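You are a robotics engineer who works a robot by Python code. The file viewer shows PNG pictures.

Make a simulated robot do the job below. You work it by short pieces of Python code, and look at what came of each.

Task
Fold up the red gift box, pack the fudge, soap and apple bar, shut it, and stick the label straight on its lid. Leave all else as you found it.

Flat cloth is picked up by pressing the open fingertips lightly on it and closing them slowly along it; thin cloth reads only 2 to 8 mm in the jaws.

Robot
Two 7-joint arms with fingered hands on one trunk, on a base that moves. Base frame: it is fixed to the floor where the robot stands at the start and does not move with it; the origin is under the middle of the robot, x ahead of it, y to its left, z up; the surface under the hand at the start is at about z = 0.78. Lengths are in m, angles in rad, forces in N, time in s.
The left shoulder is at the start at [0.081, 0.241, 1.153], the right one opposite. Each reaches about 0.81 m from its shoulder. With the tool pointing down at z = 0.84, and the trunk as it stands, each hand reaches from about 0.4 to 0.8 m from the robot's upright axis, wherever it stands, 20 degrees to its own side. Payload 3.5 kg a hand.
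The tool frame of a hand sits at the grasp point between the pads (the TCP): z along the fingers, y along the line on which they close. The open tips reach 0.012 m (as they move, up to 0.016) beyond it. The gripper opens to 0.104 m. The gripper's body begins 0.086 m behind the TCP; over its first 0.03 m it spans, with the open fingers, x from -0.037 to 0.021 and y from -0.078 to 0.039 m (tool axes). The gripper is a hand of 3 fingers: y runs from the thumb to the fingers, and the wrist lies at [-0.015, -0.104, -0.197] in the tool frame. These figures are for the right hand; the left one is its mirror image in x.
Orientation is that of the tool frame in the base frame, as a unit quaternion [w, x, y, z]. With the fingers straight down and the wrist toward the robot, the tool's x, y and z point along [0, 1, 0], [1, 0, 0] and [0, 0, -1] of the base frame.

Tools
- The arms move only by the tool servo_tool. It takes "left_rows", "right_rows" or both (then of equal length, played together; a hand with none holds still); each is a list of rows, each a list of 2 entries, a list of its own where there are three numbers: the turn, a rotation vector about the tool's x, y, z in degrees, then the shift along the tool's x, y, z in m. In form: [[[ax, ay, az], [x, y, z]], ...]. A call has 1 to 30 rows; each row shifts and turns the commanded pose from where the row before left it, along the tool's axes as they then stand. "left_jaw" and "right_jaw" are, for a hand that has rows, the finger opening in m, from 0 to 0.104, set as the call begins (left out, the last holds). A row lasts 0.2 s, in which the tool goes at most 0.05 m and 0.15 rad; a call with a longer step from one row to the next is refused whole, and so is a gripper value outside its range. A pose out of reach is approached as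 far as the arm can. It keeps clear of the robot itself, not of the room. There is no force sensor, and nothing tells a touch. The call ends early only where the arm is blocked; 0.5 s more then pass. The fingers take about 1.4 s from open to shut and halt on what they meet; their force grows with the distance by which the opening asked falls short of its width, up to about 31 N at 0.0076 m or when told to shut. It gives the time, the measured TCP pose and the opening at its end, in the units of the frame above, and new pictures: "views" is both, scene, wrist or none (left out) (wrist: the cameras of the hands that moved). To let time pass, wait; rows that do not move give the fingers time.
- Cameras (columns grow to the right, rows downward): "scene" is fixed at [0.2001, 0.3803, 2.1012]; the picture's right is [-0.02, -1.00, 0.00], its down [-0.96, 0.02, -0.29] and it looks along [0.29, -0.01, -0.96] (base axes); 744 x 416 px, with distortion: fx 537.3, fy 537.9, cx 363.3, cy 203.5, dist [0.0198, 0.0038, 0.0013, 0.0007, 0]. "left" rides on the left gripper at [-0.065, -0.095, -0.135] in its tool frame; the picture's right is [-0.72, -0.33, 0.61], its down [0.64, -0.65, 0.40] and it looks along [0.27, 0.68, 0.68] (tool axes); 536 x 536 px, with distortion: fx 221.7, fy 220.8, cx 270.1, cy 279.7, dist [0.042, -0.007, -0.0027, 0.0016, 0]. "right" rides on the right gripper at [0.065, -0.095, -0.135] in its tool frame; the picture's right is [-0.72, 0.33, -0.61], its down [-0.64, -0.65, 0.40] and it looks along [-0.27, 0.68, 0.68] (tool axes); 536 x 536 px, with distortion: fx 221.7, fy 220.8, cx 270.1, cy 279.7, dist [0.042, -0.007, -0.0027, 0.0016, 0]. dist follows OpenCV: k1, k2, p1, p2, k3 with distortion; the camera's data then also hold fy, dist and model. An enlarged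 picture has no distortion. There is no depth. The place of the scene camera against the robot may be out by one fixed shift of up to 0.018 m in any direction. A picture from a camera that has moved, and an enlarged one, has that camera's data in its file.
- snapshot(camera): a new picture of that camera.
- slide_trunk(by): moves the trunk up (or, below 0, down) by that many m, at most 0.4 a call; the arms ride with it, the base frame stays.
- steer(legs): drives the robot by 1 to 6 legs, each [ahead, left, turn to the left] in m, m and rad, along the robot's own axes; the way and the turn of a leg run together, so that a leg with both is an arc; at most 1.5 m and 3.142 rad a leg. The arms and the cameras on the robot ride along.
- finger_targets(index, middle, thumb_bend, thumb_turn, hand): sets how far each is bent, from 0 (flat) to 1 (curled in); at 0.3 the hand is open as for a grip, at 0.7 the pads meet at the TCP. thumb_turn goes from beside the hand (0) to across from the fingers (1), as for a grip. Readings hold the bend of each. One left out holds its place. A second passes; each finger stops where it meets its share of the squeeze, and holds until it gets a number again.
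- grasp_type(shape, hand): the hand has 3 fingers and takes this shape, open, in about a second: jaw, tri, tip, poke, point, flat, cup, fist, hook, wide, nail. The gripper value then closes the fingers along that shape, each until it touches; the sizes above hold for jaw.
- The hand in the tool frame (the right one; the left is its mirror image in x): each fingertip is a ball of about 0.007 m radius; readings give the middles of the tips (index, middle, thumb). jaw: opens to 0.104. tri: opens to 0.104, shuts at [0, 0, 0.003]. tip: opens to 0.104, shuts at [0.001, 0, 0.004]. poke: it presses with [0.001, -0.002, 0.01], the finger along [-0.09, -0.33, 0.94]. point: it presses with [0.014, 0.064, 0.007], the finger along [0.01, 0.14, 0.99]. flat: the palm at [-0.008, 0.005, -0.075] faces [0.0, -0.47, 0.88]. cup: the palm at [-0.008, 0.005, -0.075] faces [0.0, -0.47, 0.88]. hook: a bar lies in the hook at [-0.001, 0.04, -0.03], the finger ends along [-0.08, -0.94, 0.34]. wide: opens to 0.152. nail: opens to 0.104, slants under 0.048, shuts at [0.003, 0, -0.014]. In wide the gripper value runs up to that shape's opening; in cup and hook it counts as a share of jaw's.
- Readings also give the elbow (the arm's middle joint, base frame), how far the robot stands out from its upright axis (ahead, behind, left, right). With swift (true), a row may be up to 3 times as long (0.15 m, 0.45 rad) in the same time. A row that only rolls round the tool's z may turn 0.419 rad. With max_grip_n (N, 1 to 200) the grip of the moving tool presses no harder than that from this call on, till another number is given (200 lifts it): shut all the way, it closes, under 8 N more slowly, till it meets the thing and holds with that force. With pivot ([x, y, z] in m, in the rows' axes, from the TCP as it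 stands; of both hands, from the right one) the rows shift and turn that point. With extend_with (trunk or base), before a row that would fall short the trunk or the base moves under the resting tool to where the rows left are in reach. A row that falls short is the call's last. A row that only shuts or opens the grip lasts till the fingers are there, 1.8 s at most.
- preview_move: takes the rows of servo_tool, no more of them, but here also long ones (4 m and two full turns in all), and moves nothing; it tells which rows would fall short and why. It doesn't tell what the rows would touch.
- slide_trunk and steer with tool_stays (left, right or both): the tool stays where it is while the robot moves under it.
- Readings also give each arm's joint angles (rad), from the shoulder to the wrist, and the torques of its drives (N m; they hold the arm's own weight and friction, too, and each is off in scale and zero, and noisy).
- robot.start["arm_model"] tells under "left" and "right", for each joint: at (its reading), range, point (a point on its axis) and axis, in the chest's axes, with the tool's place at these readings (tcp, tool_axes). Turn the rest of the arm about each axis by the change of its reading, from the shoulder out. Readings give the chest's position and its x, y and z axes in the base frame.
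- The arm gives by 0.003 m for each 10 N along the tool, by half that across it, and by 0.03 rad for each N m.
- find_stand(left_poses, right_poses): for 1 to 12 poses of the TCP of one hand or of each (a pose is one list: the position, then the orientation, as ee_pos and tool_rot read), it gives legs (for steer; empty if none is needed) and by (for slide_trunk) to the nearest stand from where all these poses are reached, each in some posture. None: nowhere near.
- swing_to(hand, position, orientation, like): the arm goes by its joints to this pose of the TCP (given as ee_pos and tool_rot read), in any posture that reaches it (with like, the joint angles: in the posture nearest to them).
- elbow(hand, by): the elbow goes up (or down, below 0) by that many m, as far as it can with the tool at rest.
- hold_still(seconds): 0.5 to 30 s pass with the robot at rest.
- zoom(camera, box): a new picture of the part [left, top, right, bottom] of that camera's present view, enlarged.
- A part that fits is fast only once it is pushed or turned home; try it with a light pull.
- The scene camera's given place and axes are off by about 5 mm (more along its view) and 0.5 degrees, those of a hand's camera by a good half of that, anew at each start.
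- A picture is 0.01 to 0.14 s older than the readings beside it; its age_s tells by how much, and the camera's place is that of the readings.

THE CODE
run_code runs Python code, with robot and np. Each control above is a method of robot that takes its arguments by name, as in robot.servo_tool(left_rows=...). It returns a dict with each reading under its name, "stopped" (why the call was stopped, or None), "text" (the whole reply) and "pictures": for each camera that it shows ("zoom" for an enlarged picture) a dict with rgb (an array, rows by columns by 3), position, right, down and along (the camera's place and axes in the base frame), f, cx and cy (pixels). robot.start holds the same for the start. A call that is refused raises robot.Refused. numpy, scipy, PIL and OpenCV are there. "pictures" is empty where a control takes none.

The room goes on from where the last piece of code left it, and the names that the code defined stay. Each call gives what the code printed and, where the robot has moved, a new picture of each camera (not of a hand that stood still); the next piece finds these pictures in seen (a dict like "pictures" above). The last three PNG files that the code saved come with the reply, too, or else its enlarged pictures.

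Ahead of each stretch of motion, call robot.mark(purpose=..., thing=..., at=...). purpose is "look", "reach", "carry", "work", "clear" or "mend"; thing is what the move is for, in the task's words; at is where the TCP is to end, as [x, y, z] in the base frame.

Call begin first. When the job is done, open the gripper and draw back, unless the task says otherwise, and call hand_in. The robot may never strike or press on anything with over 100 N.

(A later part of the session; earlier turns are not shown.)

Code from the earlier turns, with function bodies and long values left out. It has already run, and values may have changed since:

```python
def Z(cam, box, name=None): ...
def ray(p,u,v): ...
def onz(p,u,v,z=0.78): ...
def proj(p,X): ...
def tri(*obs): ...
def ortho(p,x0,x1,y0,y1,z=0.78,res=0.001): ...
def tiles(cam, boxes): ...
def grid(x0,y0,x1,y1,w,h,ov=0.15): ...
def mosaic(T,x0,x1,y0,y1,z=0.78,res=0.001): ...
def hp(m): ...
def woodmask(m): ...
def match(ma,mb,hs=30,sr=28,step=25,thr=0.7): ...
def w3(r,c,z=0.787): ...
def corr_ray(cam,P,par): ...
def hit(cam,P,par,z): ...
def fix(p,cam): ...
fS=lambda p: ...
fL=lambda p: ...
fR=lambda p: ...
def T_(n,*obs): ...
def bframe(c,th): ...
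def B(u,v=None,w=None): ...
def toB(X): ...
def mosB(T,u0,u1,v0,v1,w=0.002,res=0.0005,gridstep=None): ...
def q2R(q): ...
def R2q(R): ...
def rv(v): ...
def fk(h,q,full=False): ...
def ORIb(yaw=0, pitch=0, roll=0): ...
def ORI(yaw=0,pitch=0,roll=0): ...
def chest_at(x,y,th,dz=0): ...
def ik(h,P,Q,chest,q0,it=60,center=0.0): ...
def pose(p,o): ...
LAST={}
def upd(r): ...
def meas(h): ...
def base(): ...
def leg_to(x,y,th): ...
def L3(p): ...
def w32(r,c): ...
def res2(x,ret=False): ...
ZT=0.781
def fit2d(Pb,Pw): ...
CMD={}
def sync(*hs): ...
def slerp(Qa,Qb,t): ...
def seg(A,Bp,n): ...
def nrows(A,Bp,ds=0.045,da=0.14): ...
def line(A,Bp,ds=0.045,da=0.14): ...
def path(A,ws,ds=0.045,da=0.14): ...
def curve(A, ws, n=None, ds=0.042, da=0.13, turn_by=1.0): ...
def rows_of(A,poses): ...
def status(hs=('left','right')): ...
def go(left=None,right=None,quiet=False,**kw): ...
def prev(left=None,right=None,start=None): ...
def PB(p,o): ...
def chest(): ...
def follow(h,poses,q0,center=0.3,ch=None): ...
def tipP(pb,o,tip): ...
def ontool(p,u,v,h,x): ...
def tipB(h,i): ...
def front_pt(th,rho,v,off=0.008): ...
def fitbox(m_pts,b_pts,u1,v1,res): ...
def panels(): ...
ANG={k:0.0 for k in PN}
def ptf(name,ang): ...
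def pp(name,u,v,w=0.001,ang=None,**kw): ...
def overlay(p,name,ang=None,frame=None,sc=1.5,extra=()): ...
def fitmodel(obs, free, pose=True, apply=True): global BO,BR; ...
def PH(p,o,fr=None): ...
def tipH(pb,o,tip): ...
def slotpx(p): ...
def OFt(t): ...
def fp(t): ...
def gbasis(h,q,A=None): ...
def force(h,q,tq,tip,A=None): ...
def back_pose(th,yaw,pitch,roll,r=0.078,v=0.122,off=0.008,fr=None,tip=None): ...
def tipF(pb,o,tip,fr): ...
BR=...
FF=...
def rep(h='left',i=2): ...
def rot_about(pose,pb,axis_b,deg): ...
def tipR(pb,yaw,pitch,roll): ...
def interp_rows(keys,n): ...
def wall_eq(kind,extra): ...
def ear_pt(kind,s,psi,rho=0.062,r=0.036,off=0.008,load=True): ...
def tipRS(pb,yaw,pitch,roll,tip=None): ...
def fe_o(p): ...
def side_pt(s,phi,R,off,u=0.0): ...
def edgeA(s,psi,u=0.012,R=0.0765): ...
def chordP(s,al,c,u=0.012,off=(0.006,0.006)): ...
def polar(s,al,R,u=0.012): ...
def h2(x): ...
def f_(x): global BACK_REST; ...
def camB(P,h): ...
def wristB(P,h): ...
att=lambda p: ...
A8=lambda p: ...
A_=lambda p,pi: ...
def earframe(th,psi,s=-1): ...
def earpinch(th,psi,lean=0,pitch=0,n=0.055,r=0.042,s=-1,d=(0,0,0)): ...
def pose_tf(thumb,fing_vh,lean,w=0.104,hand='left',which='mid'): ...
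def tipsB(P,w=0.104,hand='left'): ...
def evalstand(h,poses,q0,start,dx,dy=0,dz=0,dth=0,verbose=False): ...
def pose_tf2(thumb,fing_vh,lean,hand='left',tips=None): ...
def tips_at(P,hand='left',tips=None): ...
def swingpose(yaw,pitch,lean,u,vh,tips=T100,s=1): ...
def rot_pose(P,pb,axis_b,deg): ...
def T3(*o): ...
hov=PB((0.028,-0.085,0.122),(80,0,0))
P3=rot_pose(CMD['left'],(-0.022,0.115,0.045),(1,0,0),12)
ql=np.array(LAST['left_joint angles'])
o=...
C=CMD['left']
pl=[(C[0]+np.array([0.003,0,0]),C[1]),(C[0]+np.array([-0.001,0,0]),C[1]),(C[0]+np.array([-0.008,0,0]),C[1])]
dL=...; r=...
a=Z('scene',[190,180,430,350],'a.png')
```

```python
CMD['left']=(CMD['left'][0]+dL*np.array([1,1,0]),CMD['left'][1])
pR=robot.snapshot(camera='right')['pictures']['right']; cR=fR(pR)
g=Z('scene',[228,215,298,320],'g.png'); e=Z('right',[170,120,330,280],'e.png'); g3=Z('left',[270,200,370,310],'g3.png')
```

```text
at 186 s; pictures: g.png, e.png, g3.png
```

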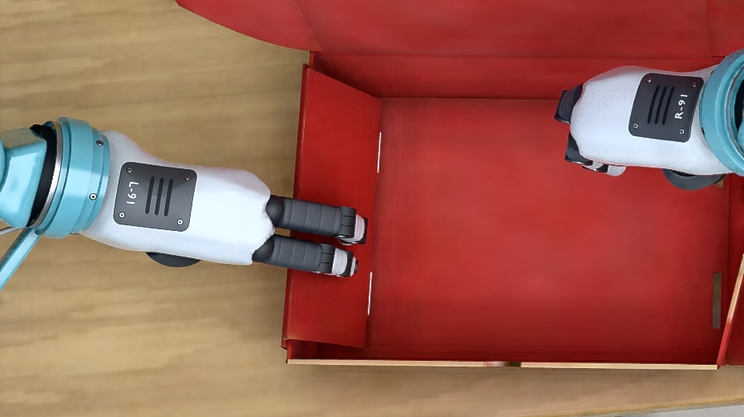

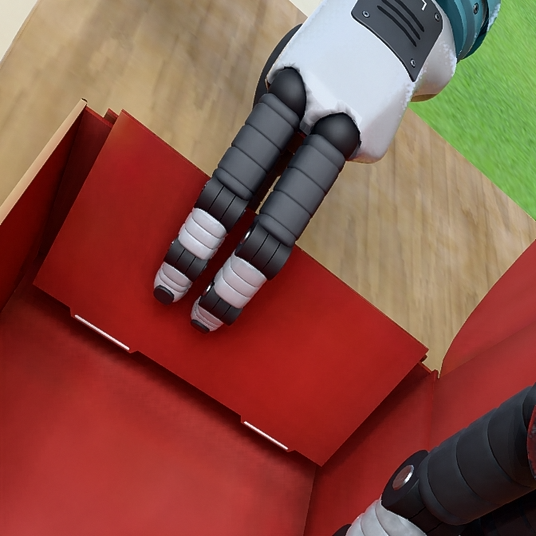

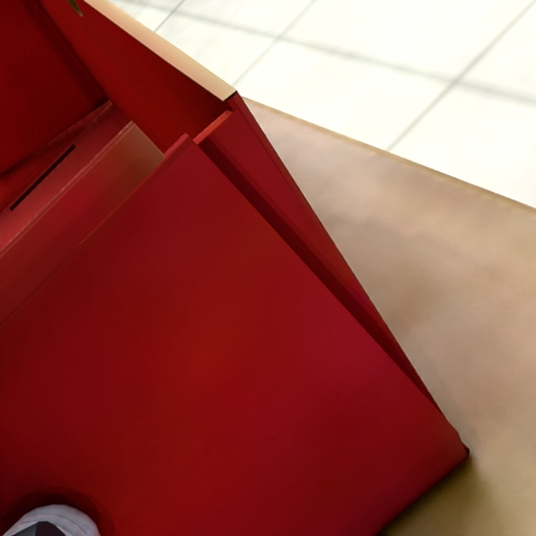

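```python
cg=fS(g); ce=fR(e); c3=fL(g3); ca=fS(a); cL=fL(seen['left'])
ANG.update(sideL=90,stripL=30,inL=120,front=83,back=83)
obs=[(cg,716,300,'base',-0.0433,-0.1195,0.002),(c3,468,455,'base',-0.0825,0.1265,0.0),(cL,229,401,'base',0.0825,0.1265,0.0),
(cg,718,367,'front',-0.1595,-0.123,0.001),(cg,286,362,'front',-0.1595,0.123,0.001),(c3,232,95,'front',-0.1595,0.123,0.001),(ce,84,100,'front',-0.1595,0.123,0.001),
(cg,311,51,'back',0.159,0.123,0.001),(ce,437,372,'back',0.159,0.123,0.001),
(ca,121,63,'dustL',0.288,0.1837,0.001),(ca,540,70,'dustR',0.288,-0.1837,0.001),
(cg,381,98,'inL',0.0757,0.2868,0.0),(cg,364,347,'inL',-0.0757,0.2868,0.0),(ce,320,466,'inL',0.0757,0.2868,0.0),(ce,33,283,'inL',-0.0757,0.2868,0.0),
(cg,309,67,'inL',0.079,0.2103,0.0),(cg,287,340,'inL',-0.079,0.2103,0.0),(ce,124,110,'inL',-0.079,0.2103,0.0),(ce,427,349,'inL',0.079,0.2103,0.0),(c3,132,122,'stripL',-0.079,0.2103,0.0),
(cg,303,64,'sideL',0.0825,0.2043,0.0),(cg,281,346,'sideL',-0.0825,0.2043,0.0),(c3,188,135,'sideL',-0.0825,0.2043,0.0),(ce,109,109,'sideL',-0.0825,0.2043,0.001)]
fitmodel(obs,['front','back','sideL','stripL','inL','lid'],pose=True)
print('apex',T3((c3,132,122),(ce,124,110),(cg,287,340)),T3((ce,427,349),(cg,309,67)),'side top',T3((c3,188,135),(ce,109,109),(cg,281,346)))
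print([np.round(tipB('left',i),4) for i in range(3)])
overlay(cg,'o1.png')
```

```text
shift [ 0.0006 -0.0031] turn 4.06 {'front': 83.3, 'back': 83.1, 'sideL': 90.3, 'stripL': 28.7, 'inL': 127.0, 'lid': 1.1} res mm [0.7 2.2 2.4 1.  0.9 1.2 0.6 1.4 1.8 1.5 0.9 0.5 1.  0.2 0.6 0.7 1.7 1.3 0.5 1.5 0.8 1.2 1.8 0.2]
BO [0.4132 0.5235 0.781 ] heading -2.40
apex [-0.079   0.1222  0.0843] [0.0784 0.1204 0.0865] side top [-0.0829  0.1264  0.0784]
[array([-0.0307,  0.0993,  0.0487]), array([-0.0115,  0.0996,  0.0473]), array([-0.0229,  0.1316,  0.0462])]
at 186 s; pictures: o1.png
```

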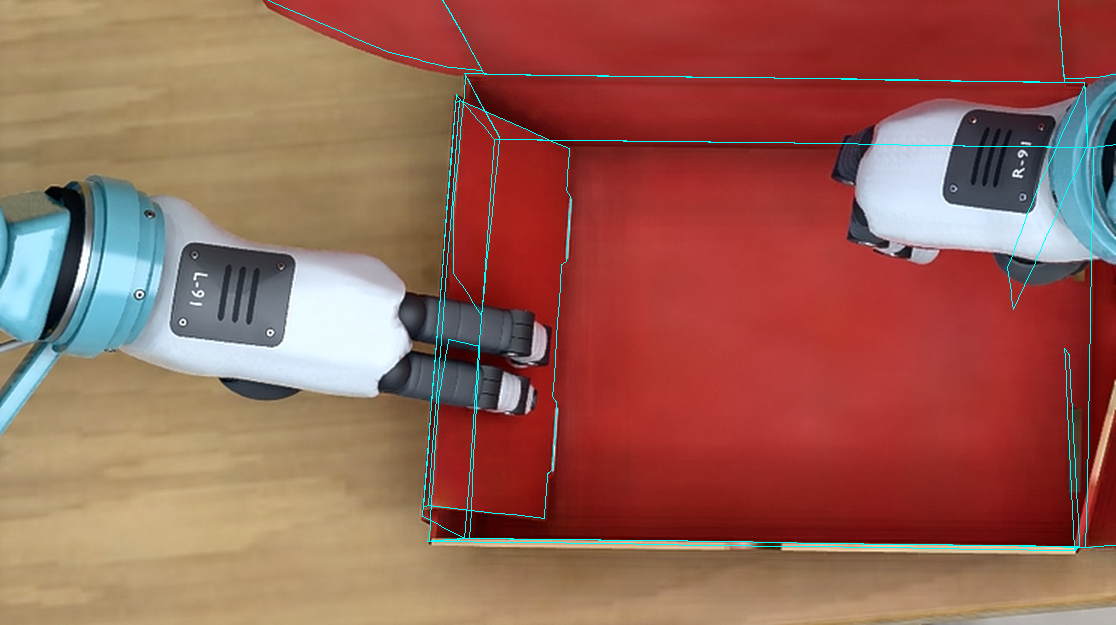

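```python
Ra=PB((0.047,0.120,0.106),(90,4,0))
pr=curve(CMD['right'],[PB((0.042,0.04,0.124),(86,2,0)),PB((0.047,0.105,0.119),(90,4,0)),Ra])
Rb=PB((0.047,0.1175,0.080),(90,4,0))
print(len(pr),robot.preview_move(right_rows=rows_of(CMD['right'],pr+[Rb]))['text'])
robot.mark(purpose='reach',thing='red gift box, left ridge',at=list(Ra[0]))
r=go(right=pr,right_jaw=0.0)
print([np.round(tipB('right',i),4) for i in range(3)],FF('right'),FF('left'))
a=Z('scene',[190,180,430,350],'a.png')
```

```text
6 every row is in reach
right fingertips at the last pose, as now bent (base frame): [[0.458, 0.659, 0.86], [0.476, 0.659, 0.86], [0.463, 0.62, 0.858]]
right B [0.0466 0.1218 0.1065] err [-0.0004  0.0018  0.0005] rot 0.4 grip 0.0 jaw q [1.459, 0.031, -1.353, 1.093, 1.566, -0.981, -0.536] tq [15.43, -0.84, 5.69, 2.51, 0.32, 0.37, 0.05]
[array([0.0403, 0.1256, 0.1035]), array([0.0565, 0.1236, 0.1034]), array([0.0477, 0.1202, 0.1054])] [-0.1 -0.8  1.2] [-0.1 -0.5 -0.6]
at 189 s; pictures: scene, right, a.png
```

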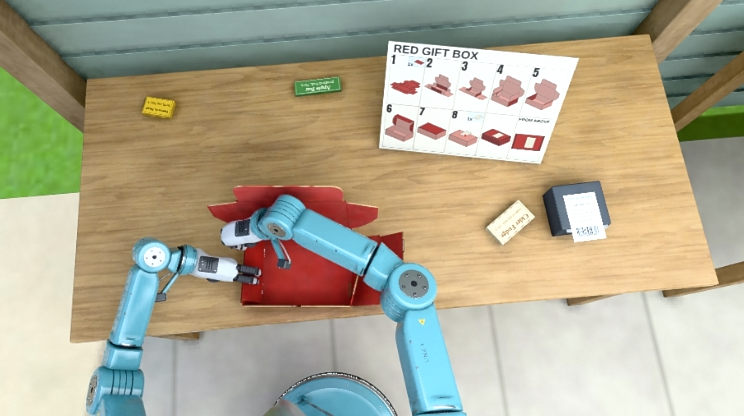

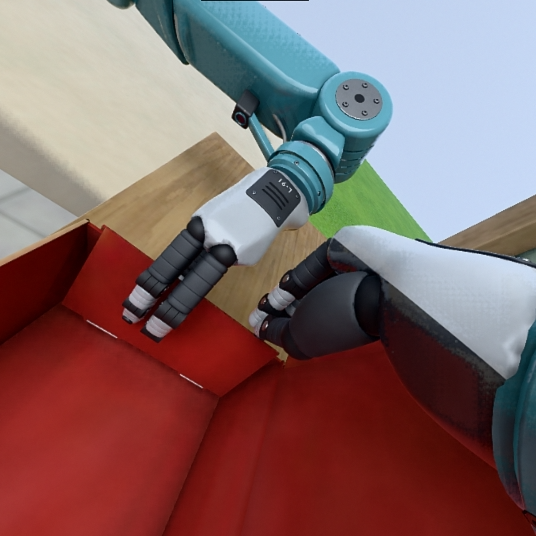

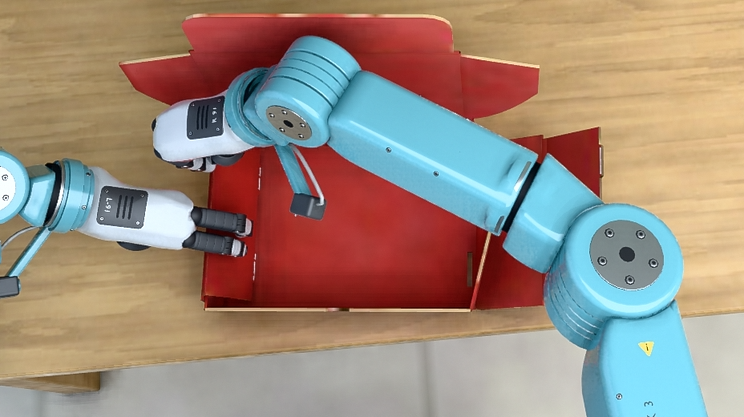

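```python
pr=[PB((0.047,0.1195,0.096),(90,4,0)),PB((0.047,0.1185,0.090),(90,4,0)),PB((0.047,0.1175,0.085),(90,4,0)),PB((0.047,0.117,0.080),(90,4,0)),PB((0.047,0.117,0.080),(90,4,0))]
robot.mark(purpose='work',thing='red gift box, left ridge',at=list(pr[-1][0]))
r=go(right=pr)
print([np.round(tipB('right',i),4) for i in range(3)],FF('right'),FF('left'))
print([np.round(tipB('left',i),4) for i in range(3)],LAST['left_bend']); print(r['text'][-300:])
a=Z('scene',[190,180,430,350],'a.png'); g3=Z('left',[270,200,370,310],'g3.png'); e=Z('right',[50,200,310,460],'e.png')
```

```text
right B [0.0453 0.1223 0.0937] err [-0.0017  0.0053  0.0137] rot 0.8 grip 0.0 jaw q [1.428, 0.028, -1.344, 1.07, 1.569, -0.962, -0.583] tq [5.04, 1.78, -2.69, -0.7, -1.58, -1.38, -0.3]
[array([0.0405, 0.123 , 0.0914]), array([0.0562, 0.1217, 0.0904]), array([0.047 , 0.1182, 0.0917])] [  2.1   1.  -23. ] [-2.3 -1.5  0.8]
[array([-0.0309,  0.0993,  0.0486]), array([-0.0112,  0.1003,  0.0477]), array([-0.0227,  0.1318,  0.0465])] [0.47, 0.49, 0.77, 1.0]
ut the tool's z of: [2.094, -0.349]
trunk travel left (down, up): [-0.249, 0.505]
robot x, y, heading: [-0.0651, 0.4876, 0.062]
stands out: [0.597, 0.24, 0.449, 0.299]
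chest position: [-0.007, 0.4925, 1.1543]
chest axes: [[0.9833, 0.0641, -0.1706], [-0.065, 0.9979, 0.0003], [0.1703, 0.0108, 0.9853]]
at 190 s; pictures: scene, right, a.png, g3.png, e.png
```

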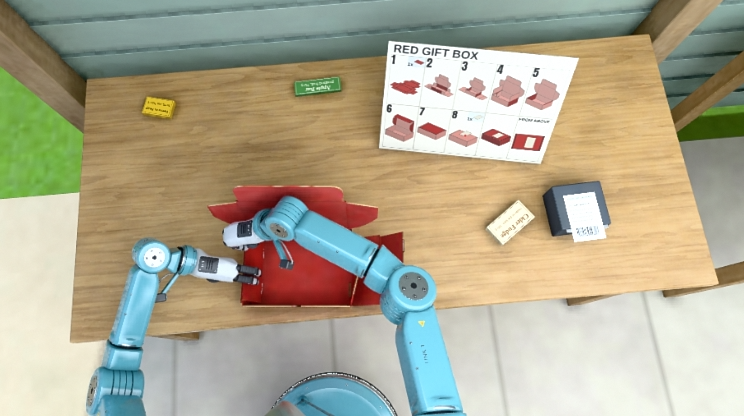

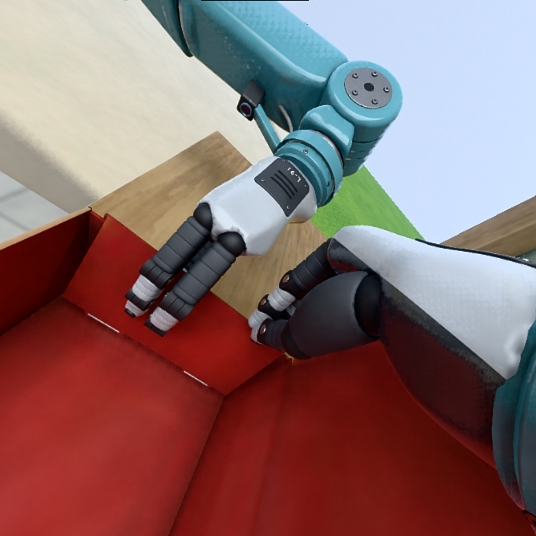

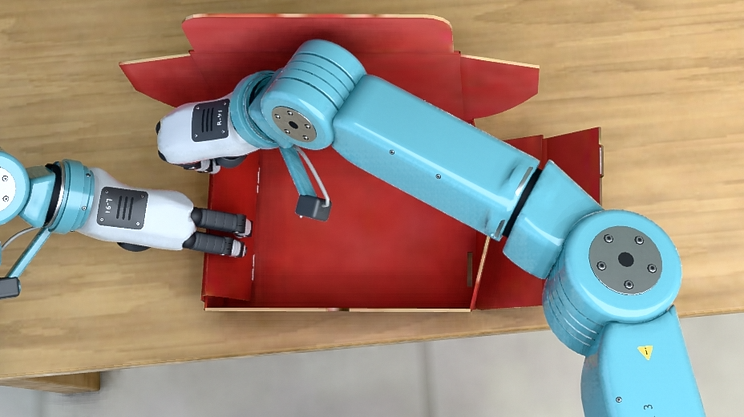

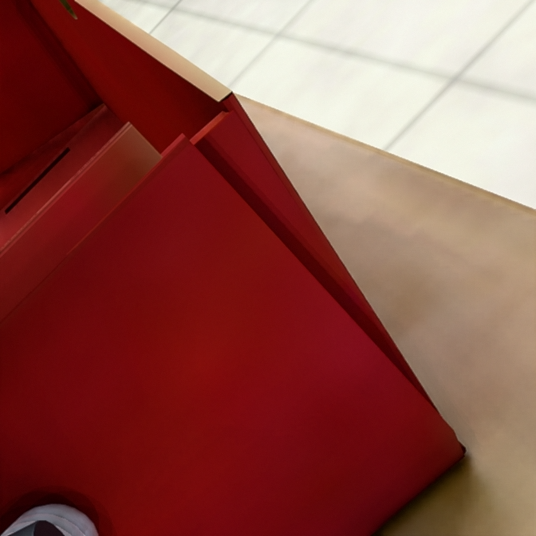

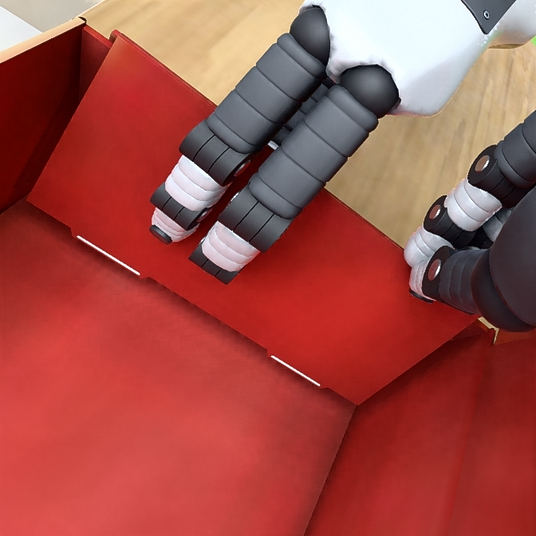

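```python
robot.mark(purpose='work',thing='red gift box, left inner wall',at=list(CMD['left'][0]))
r=go(left=[CMD['left']],left_jaw=0.0,max_grip_n=7)
status(); print([np.round(tipB('right',i),4) for i in range(3)],FF('right'),FF('left'))
print([np.round(tipB('left',i),4) for i in range(3)],LAST['left_bend'])
g3=Z('left',[270,200,370,310],'g3.png'); e=Z('right',[50,200,310,460],'e.png')
```

```text
left B [-0.0229  0.1339  0.0436] err [-0.0002 -0.0017  0.0042] rot 0.6 grip 0.0291 jaw q [0.749, 0.508, -0.469, 1.47, 1.602, -1.545, -1.274] tq [10.84, 4.34, 4.16, 2.8, 0.2, -0.11, 0.03]
left B [-0.0229  0.1339  0.0436] err [-0.0002 -0.0017  0.0042] rot 0.6 grip 0.0291 jaw q [0.749, 0.508, -0.469, 1.47, 1.602, -1.545, -1.274] tq [10.84, 4.34, 4.16, 2.8, 0.2, -0.11, 0.03]
right B [0.0454 0.1223 0.0935] err [-0.0016  0.0053  0.0135] rot 0.9 grip 0.0 jaw q [1.428, 0.028, -1.344, 1.068, 1.567, -0.96, -0.581] tq [5.04, 1.52, -2.87, -0.78, -1.33, -2.02, -0.41]
[array([0.04  , 0.1227, 0.0913]), array([0.0563, 0.1217, 0.0902]), array([0.0467, 0.1161, 0.0896])] [  0.1  -1.7 -22.1] [-0.   2.9 -0.5]
[array([-0.0303,  0.1024,  0.0504]), array([-0.014 ,  0.1023,  0.0487]), array([-0.0231,  0.1375,  0.0422])] [0.51, 0.52, 0.73, 1.0]
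at 191 s; pictures: scene, left, g3.png, e.png
```

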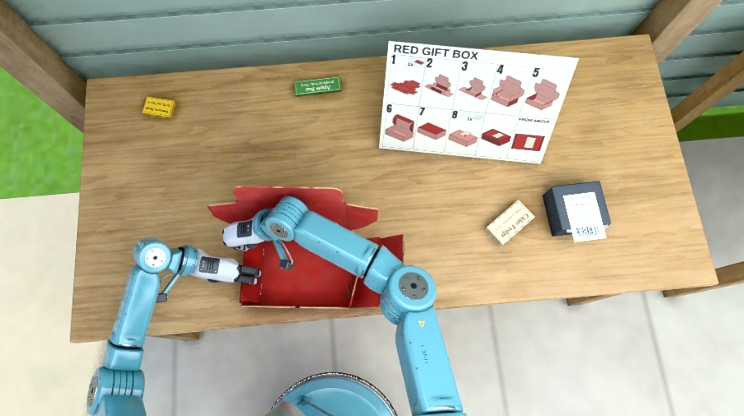

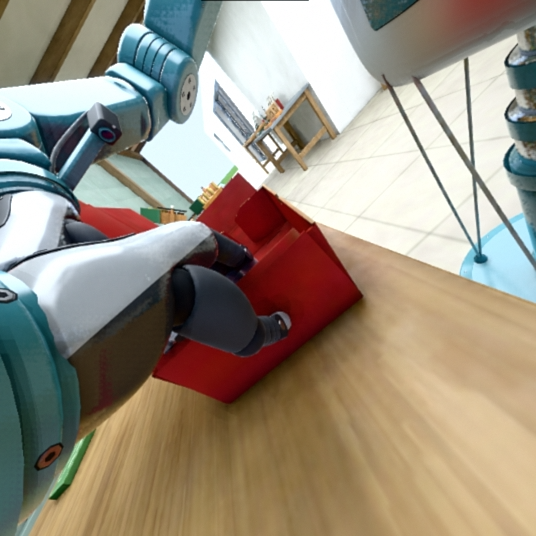

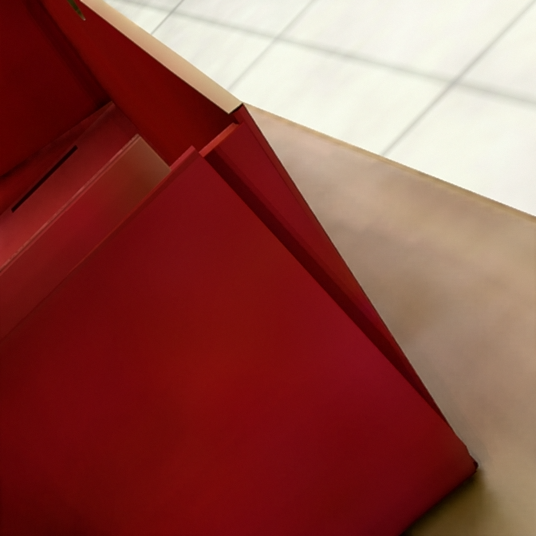

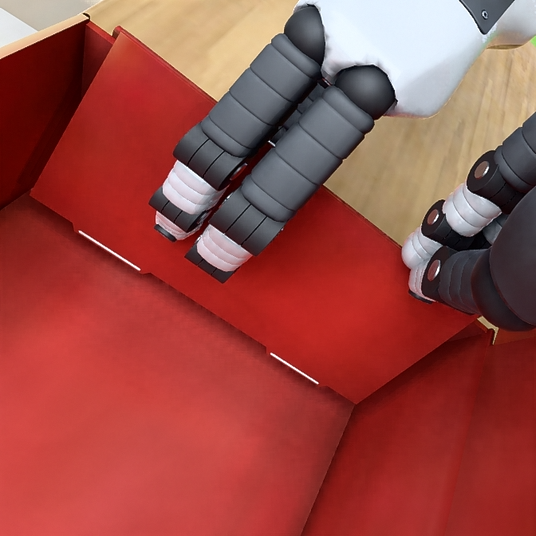

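```python
pr=[PB((0.047,0.1145,0.076),(90,4,0)),PB((0.047,0.112,0.072),(90,4,0)),PB((0.047,0.110,0.069),(90,4,0))]
pr+= [pr[-1]]*5
robot.mark(purpose='work',thing='red gift box, left ridge',at=list(pr[-1][0]))
r=go(right=pr,left=[CMD['left']]*len(pr),left_jaw=0.0,max_grip_n=200)
print([np.round(tipB('right',i),4) for i in range(3)],FF('right'),FF('left'))
print([np.round(tipB('left',i),4) for i in range(3)],LAST['left_bend'],r['stopped'])
a=Z('scene',[190,180,430,350],'a.png'); g3=Z('left',[270,200,370,310],'g3.png'); e=Z('right',[50,200,310,460],'e.png')
```

```text
left B [-0.0228  0.1363  0.042 ] err [-0.0001  0.0006  0.0026] rot 0.7 grip 0.0201 jaw q [0.749, 0.508, -0.471, 1.466, 1.599, -1.546, -1.278] tq [13.84, 2.42, 4.97, 4.07, 1.75, 0.44, 0.09]
right B [0.0472 0.1198 0.0931] err [0.0002 0.0098 0.0241] rot 2.0 grip 0.0 jaw q [1.415, 0.047, -1.333, 1.087, 1.571, -0.951, -0.59] tq [-2.4, 4.72, -9.19, -3.08, -2.73, -4.28, -0.65]
[array([0.0398, 0.1211, 0.0889]), array([0.0579, 0.1204, 0.0898]), array([0.048 , 0.1152, 0.0906])] [ -0.6  -5.3 -37.9] [ 0.3 -0.4  6.1]
[array([-0.0297,  0.112 ,  0.047 ]), array([-0.013 ,  0.1117,  0.0451]), array([-0.0245,  0.1338,  0.0435])] [0.57, 0.57, 0.76, 1.0] None
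at 194 s; pictures: scene, right, left, a.png, g3.png, e.png
```

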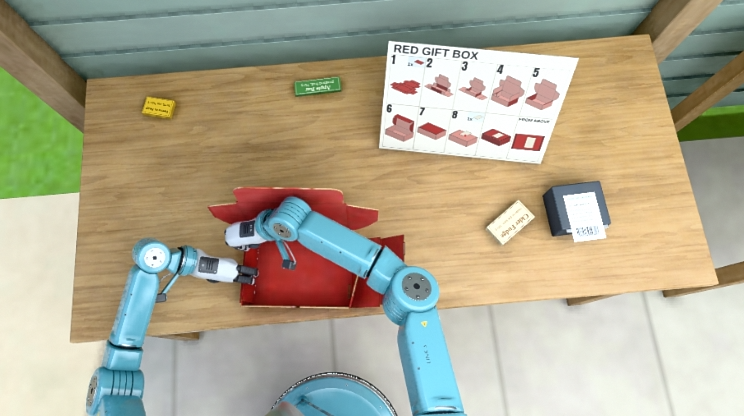

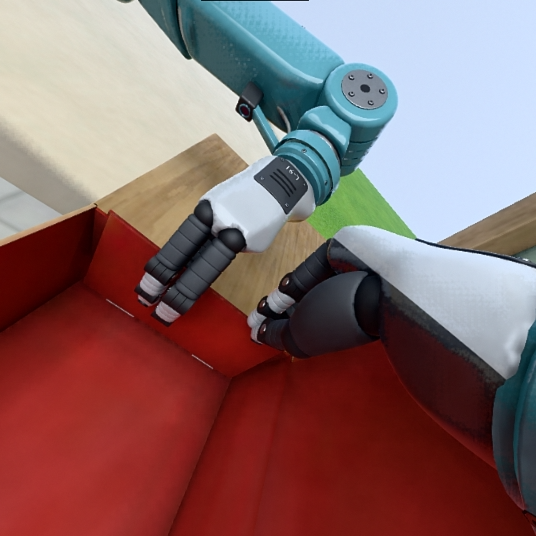

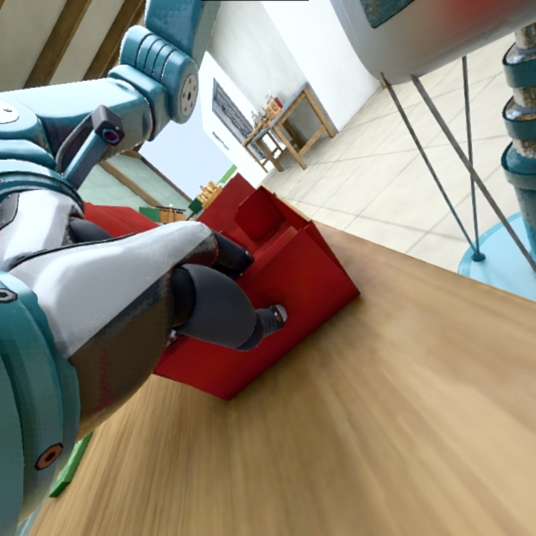

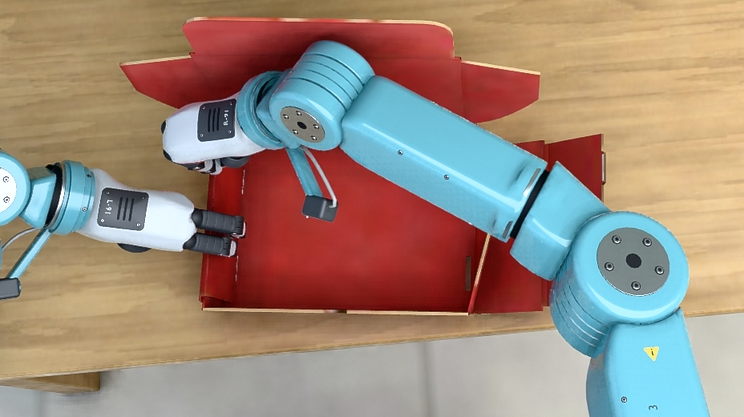

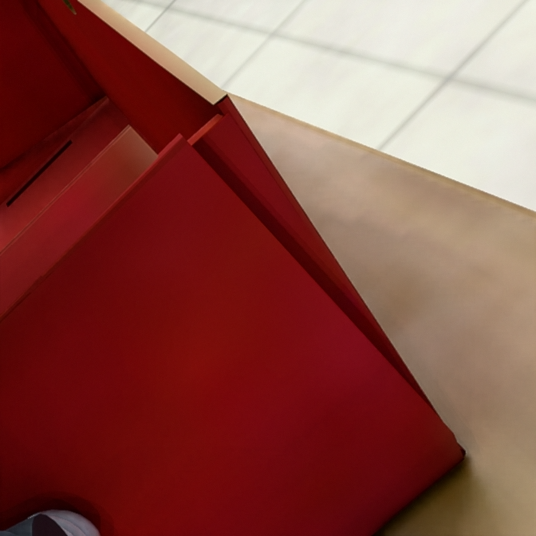

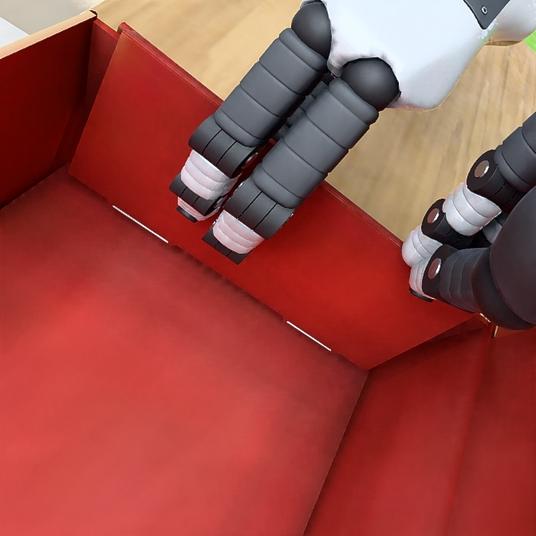

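```python
C=CMD['left']
pl=[(C[0]+BR@np.array([0,0,-d]),C[1]) for d in (0.004,0.008,0.012,0.012,0.012)]
robot.mark(purpose='work',thing='red gift box, left inner wall',at=list(pl[-1][0]))
r=go(left=pl)
status(); print([np.round(tipB('right',i),4) for i in range(3)],FF('right'),FF('left'))
print([np.round(tipB('left',i),4) for i in range(3)],LAST['left_bend'],r['stopped'])
g3=Z('left',[270,200,370,310],'g3.png'); e=Z('right',[70,260,250,440],'e.png')
```

```text
left B [-0.0226  0.1366  0.0392] err [0.0001 0.0009 0.0118] rot 0.9 grip 0.0207 jaw q [0.745, 0.504, -0.466, 1.445, 1.607, -1.545, -1.306] tq [7.29, 2.53, 1.67, 0.92, -1.38, 0.82, -0.13]
left B [-0.0226  0.1366  0.0392] err [0.0001 0.0009 0.0118] rot 0.9 grip 0.0207 jaw q [0.745, 0.504, -0.466, 1.445, 1.607, -1.545, -1.306] tq [7.29, 2.53, 1.67, 0.92, -1.38, 0.82, -0.13]
right B [0.0471 0.1194 0.093 ] err [0.0001 0.0094 0.024 ] rot 2.0 grip 0.0 jaw q [1.414, 0.047, -1.333, 1.084, 1.571, -0.949, -0.592] tq [-2.13, 4.01, -9.07, -2.28, -2.4, -4.44, -0.58]
[array([0.0397, 0.1212, 0.0887]), array([0.0578, 0.12  , 0.0898]), array([0.0479, 0.1148, 0.0905])] [ -2.4  -5.7 -36.5] [  4.8  -2.2 -12.8]
[array([-0.0297,  0.1124,  0.0444]), array([-0.014 ,  0.1126,  0.0424]), array([-0.0244,  0.1319,  0.0432])] [0.57, 0.57, 0.77, 1.0] None
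at 195 s; pictures: scene, g3.png, e.png
```

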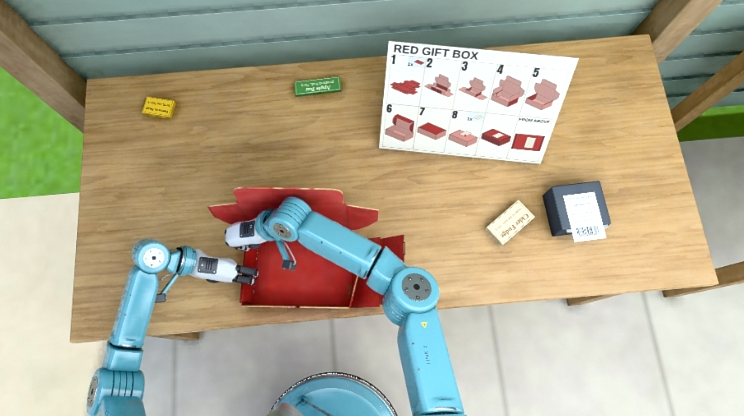

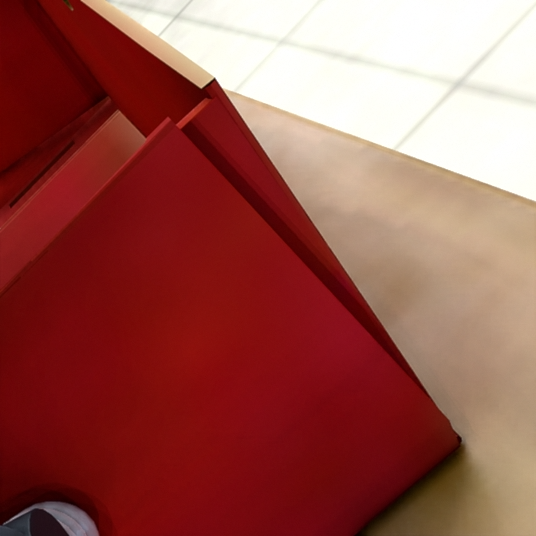

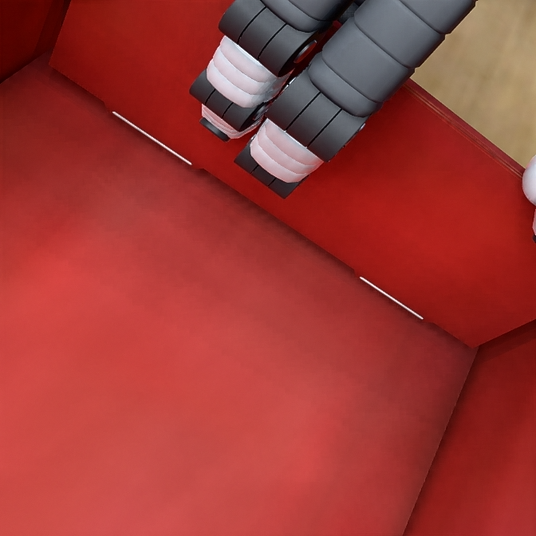

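```python
robot.mark(purpose='work',thing='red gift box, left tabs',at=list(CMD['left'][0]))
r=robot.hold_still(seconds=3); upd(r)
print([np.round(tipB('right',i),4) for i in range(3)],FF('right'),FF('left'))
print([np.round(tipB('left',i),4) for i in range(3)],LAST['left_bend'],r['stopped'],r['text'][-200:])
g3=Z('left',[270,200,370,310],'g3.png'); e=Z('right',[70,260,250,440],'e.png'); g=Z('scene',[232,245,292,315],'g.png')
```

```text
[array([0.0397, 0.1211, 0.0887]), array([0.0578, 0.1199, 0.0898]), array([0.0479, 0.1147, 0.0905])] [ -2.2  -5.1 -36.5] [  4.5  -2.2 -12.9]
[array([-0.0314,  0.1119,  0.0439]), array([-0.0139,  0.1125,  0.0426]), array([-0.0243,  0.1318,  0.0434])] [0.57, 0.57, 0.76, 1.0] None heading: [-0.0651, 0.4876, 0.062]
stands out: [0.597, 0.24, 0.448, 0.3]
chest position: [-0.008, 0.4918, 1.1553]
chest axes: [[0.9835, 0.0641, -0.1691], [-0.065, 0.9979, 0.0], [0.1687, 0.011, 0.9856]]
at 199 s; pictures: scene, g3.png, e.png, g.png
```

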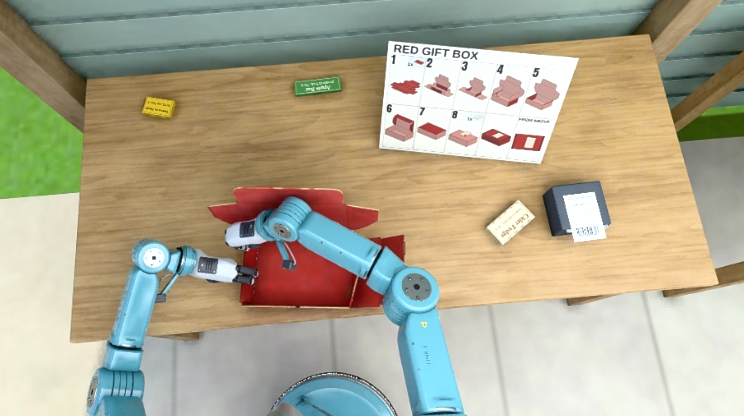

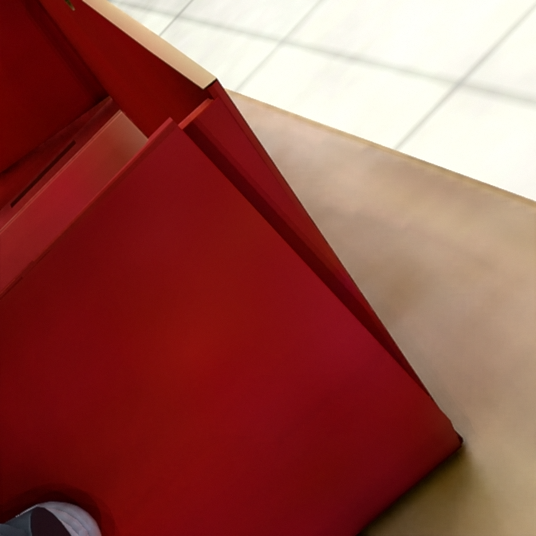

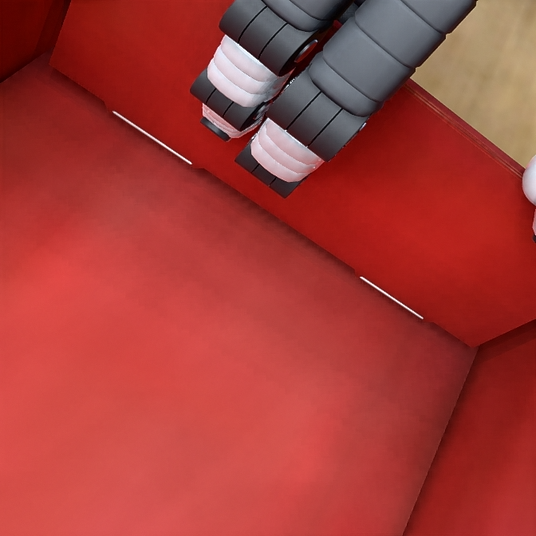

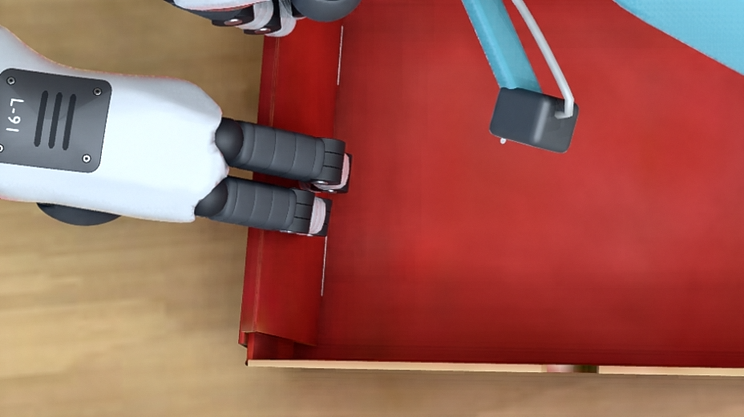

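```python
cg=fS(g); ce=fR(e); c3=fL(g3)
print('tabs',T3((ce,113,112),(cg,322,296)),T3((ce,360,277),(cg,338,85)),T3((ce,423,319),(cg,342,26)))
for h in (0.002,0.004,0.006): print(h,np.round(toB(onz(cg,322,296,ZT+h)),4),np.round(toB(onz(cg,338,85,ZT+h)),4),np.round(toB(onz(ce,113,112,ZT+h)),4))
print('apex',T3((c3,120,110),(cg,256,332)),'side top',T3((c3,171,119),(cg,238,342)),'front top',T3((c3,213,80),(cg,246,364)))
print('base corner',np.round(toB(onz(c3,461,443,ZT)),4))
print('floor corner',np.round(toB(onz(ce,45,57,ZT+0.002)),4),np.round(toB(onz(ce,477,348,ZT+0.002)),4))
e2=Z('right',[95,285,145,335],'e2.png'); e3=Z('right',[70,185,130,245],'e3.png')
```

```text
tabs [-0.0561  0.1132 -0.0019] [0.0308 0.1106 0.0052] [0.0546 0.1089 0.0105]
0.002 [-0.057   0.1118  0.002 ] [0.0297 0.1115 0.002 ] [-0.0549  0.112   0.002 ]
0.004 [-0.0573  0.1114  0.004 ] [0.0293 0.1111 0.004 ] [-0.0546  0.111   0.004 ]
0.006 [-0.0575  0.111   0.006 ] [0.0289 0.1107 0.006 ] [-0.0542  0.1101  0.006 ]
apex [-0.0796  0.1193  0.0835] side top [-0.0834  0.1266  0.0798] front top [-0.0914  0.1233  0.0782]
base corner [-0.0813  0.1277  0.    ]
floor corner [-0.078   0.1143  0.002 ] [0.0822 0.1139 0.002 ]
at 201 s; pictures: e2.png, e3.png
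```

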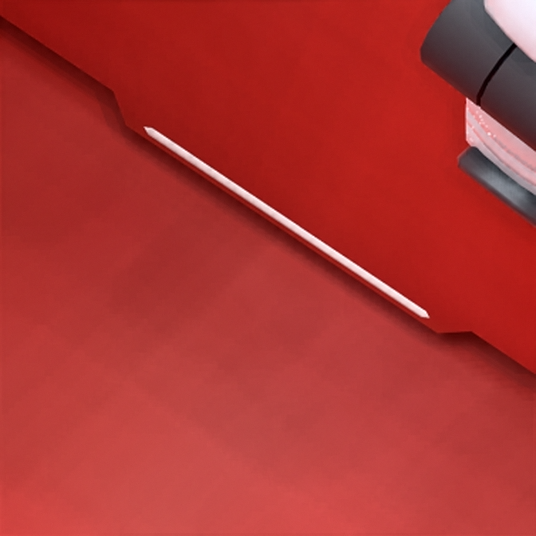

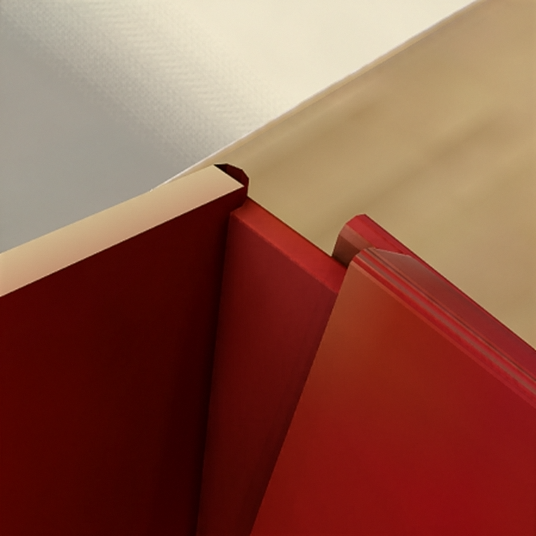

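```python
C=CMD['left']
pl=[(C[0]+BR@np.array([0,0,d]),C[1]) for d in (0.004,0.008,0.009,0.009,0.009)]
pr=[PB((0.047,0.112,0.075),(90,4,0)),PB((0.047,0.1145,0.082),(90,4,0)),PB((0.047,0.1165,0.087),(90,4,0))]; pr+=[pr[-1]]*2
robot.mark(purpose='work',thing='red gift box, left tabs',at=list(pl[-1][0]))
r=go(left=pl,right=pr,left_jaw=0.0)
print([np.round(tipB('right',i),4) for i in range(3)],FF('right'),FF('left'))
print([np.round(tipB('left',i),4) for i in range(3)],LAST['left_bend'],r['stopped'])
e=Z('right',[70,260,250,440],'e.png'); g=Z('scene',[232,245,292,315],'g.png')
```

```text
left B [-0.022   0.1363  0.0414] err [0.0007 0.0006 0.005 ] rot 0.7 grip 0.0195 jaw q [0.747, 0.51, -0.468, 1.464, 1.602, -1.546, -1.283] tq [12.92, 3.79, 4.92, 3.28, 0.63, 0.79, 0.05]
right B [0.047  0.1201 0.0934] err [-0.      0.0036  0.0064] rot 0.5 grip 0.0 jaw q [1.443, 0.038, -1.37, 1.08, 1.581, -0.953, -0.571] tq [11.07, -2.03, 2.36, 1.84, 0.24, -0.74, -0.06]
[array([0.0399, 0.121 , 0.0889]), array([0.0577, 0.1206, 0.0902]), array([0.0478, 0.1154, 0.091 ])] [-2.6 -0.3 -7.6] [3.1 1.3 2.1]
[array([-0.0299,  0.1117,  0.0453]), array([-0.0133,  0.1123,  0.0443]), array([-0.0223,  0.1327,  0.0439])] [0.57, 0.57, 0.76, 1.0] None
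at 203 s; pictures: scene, e.png, g.png
```

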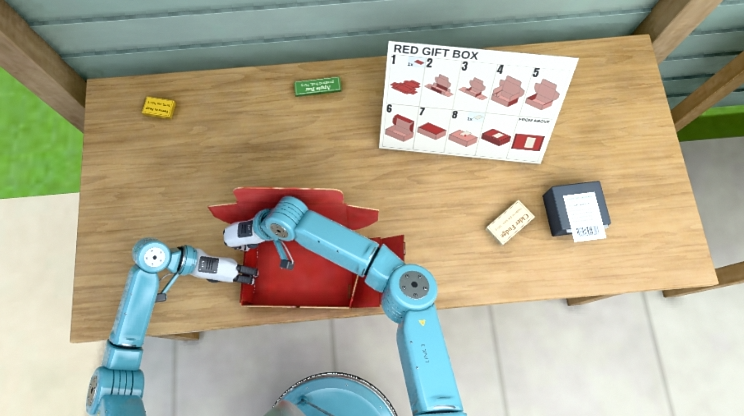

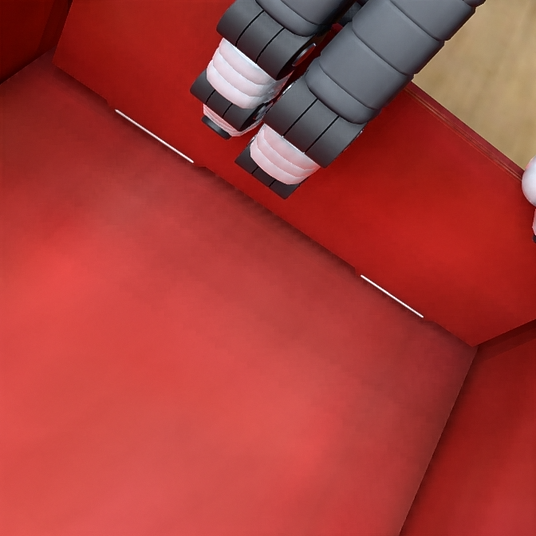

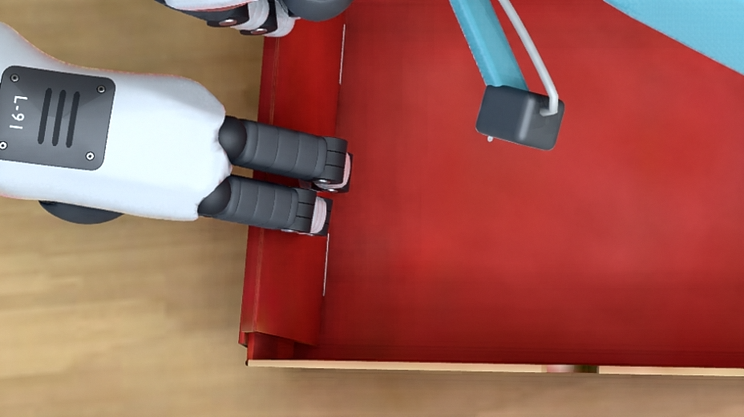

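```python
T25=np.array([[-0.0062,0.020,0.0045],[0.0108,0.020,0.004],[0,-0.020,0.0035]])
P4=PB((-0.020,0.129,0.036),(-90,10,0)); P5=PB((-0.020,0.1245,0.035),(-90,8,0))
print(tips_at(P4,tips=T25))
Rp=PB((0.047,0.1155,0.084),(90,4,0))
robot.mark(purpose='work',thing='red gift box, left tabs',at=list(P5[0]))
r=go(left=[CMD['left']]+seg(CMD['left'],P4,3),right=[Rp]*4,left_jaw=0.025,quiet=True)
print([np.round(tipB('left',i),4) for i in range(3)],FF('left'),FF('right'))
r=go(left=seg(P4,P5,2)+[P5]*4,left_jaw=0.0)
print([np.round(tipB('right',i),4) for i in range(3)],FF('right'),FF('left'))
print([np.round(tipB('left',i),4) for i in range(3)],LAST['left_bend'],r['stopped'])
e=Z('right',[70,260,250,440],'e.png'); g=Z('scene',[232,245,292,315],'g.png')
```

```text
[[-0.0262  0.1085  0.035 ]
 [-0.0092  0.1086  0.0355]
 [-0.02    0.1481  0.0291]]
[array([-0.0265,  0.1046,  0.0439]), array([-0.0096,  0.1051,  0.0425]), array([-0.0217,  0.1343,  0.0423])] [ 3.2 -4.8 -2.9] [ -1.1  -0.6 -13.3]
left B [-0.0195  0.1265  0.0416] err [0.0005 0.002  0.0066] rot 0.7 grip 0.0157 jaw q [0.778, 0.508, -0.546, 1.581, 1.438, -1.513, -1.098] tq [10.27, 0.64, 2.95, 3.15, 0.84, 0.73, 0.02]
[array([0.0409, 0.118 , 0.0892]), array([0.0586, 0.1185, 0.0895]), array([0.0499, 0.1124, 0.0894])] [  0.1   3.3 -13.6] [ 1.3 -4.4 -2.7]
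[array([-0.0238,  0.1066,  0.0421]), array([-0.009 ,  0.1068,  0.0415]), array([-0.0218,  0.1247,  0.0422])] [0.61, 0.61, 0.75, 1.0] None
at 206 s; pictures: scene, left, e.png, g.png
```

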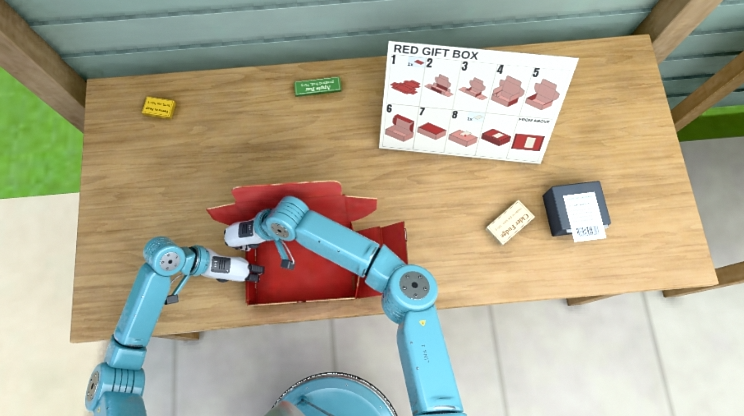

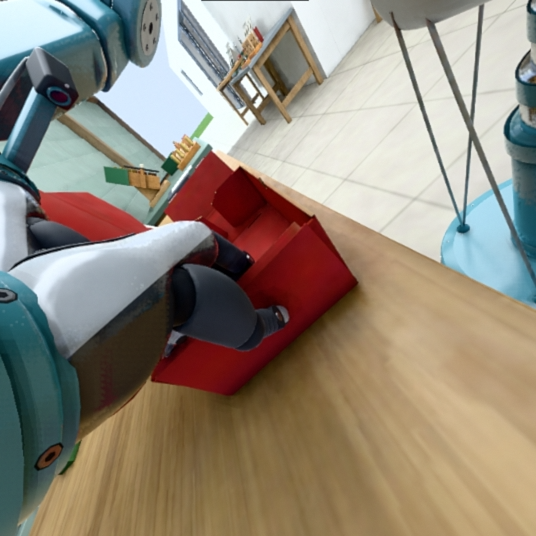

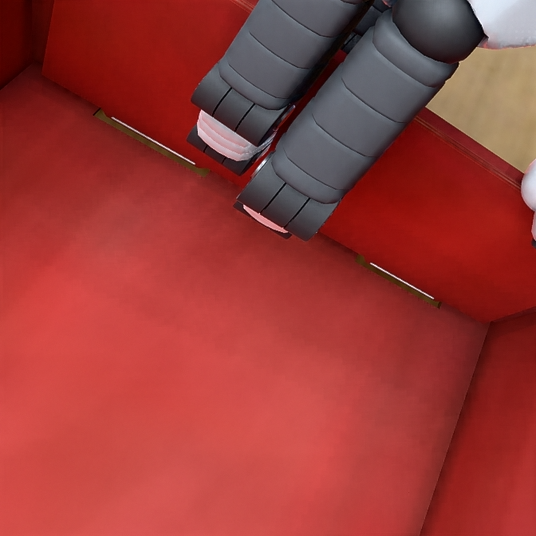

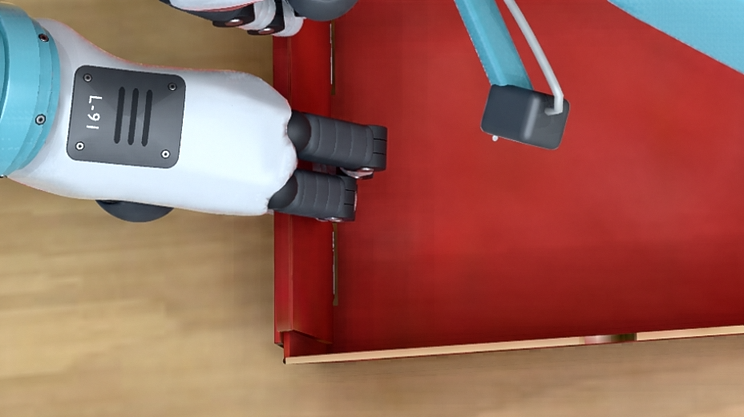

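```python
a=Z('scene',[190,170,430,340],'a.png'); g3=Z('left',[270,190,370,300],'g3.png'); e2=Z('right',[92,280,152,340],'e2.png')
```

```text
at 208 s; pictures: a.png, g3.png, e2.png
```

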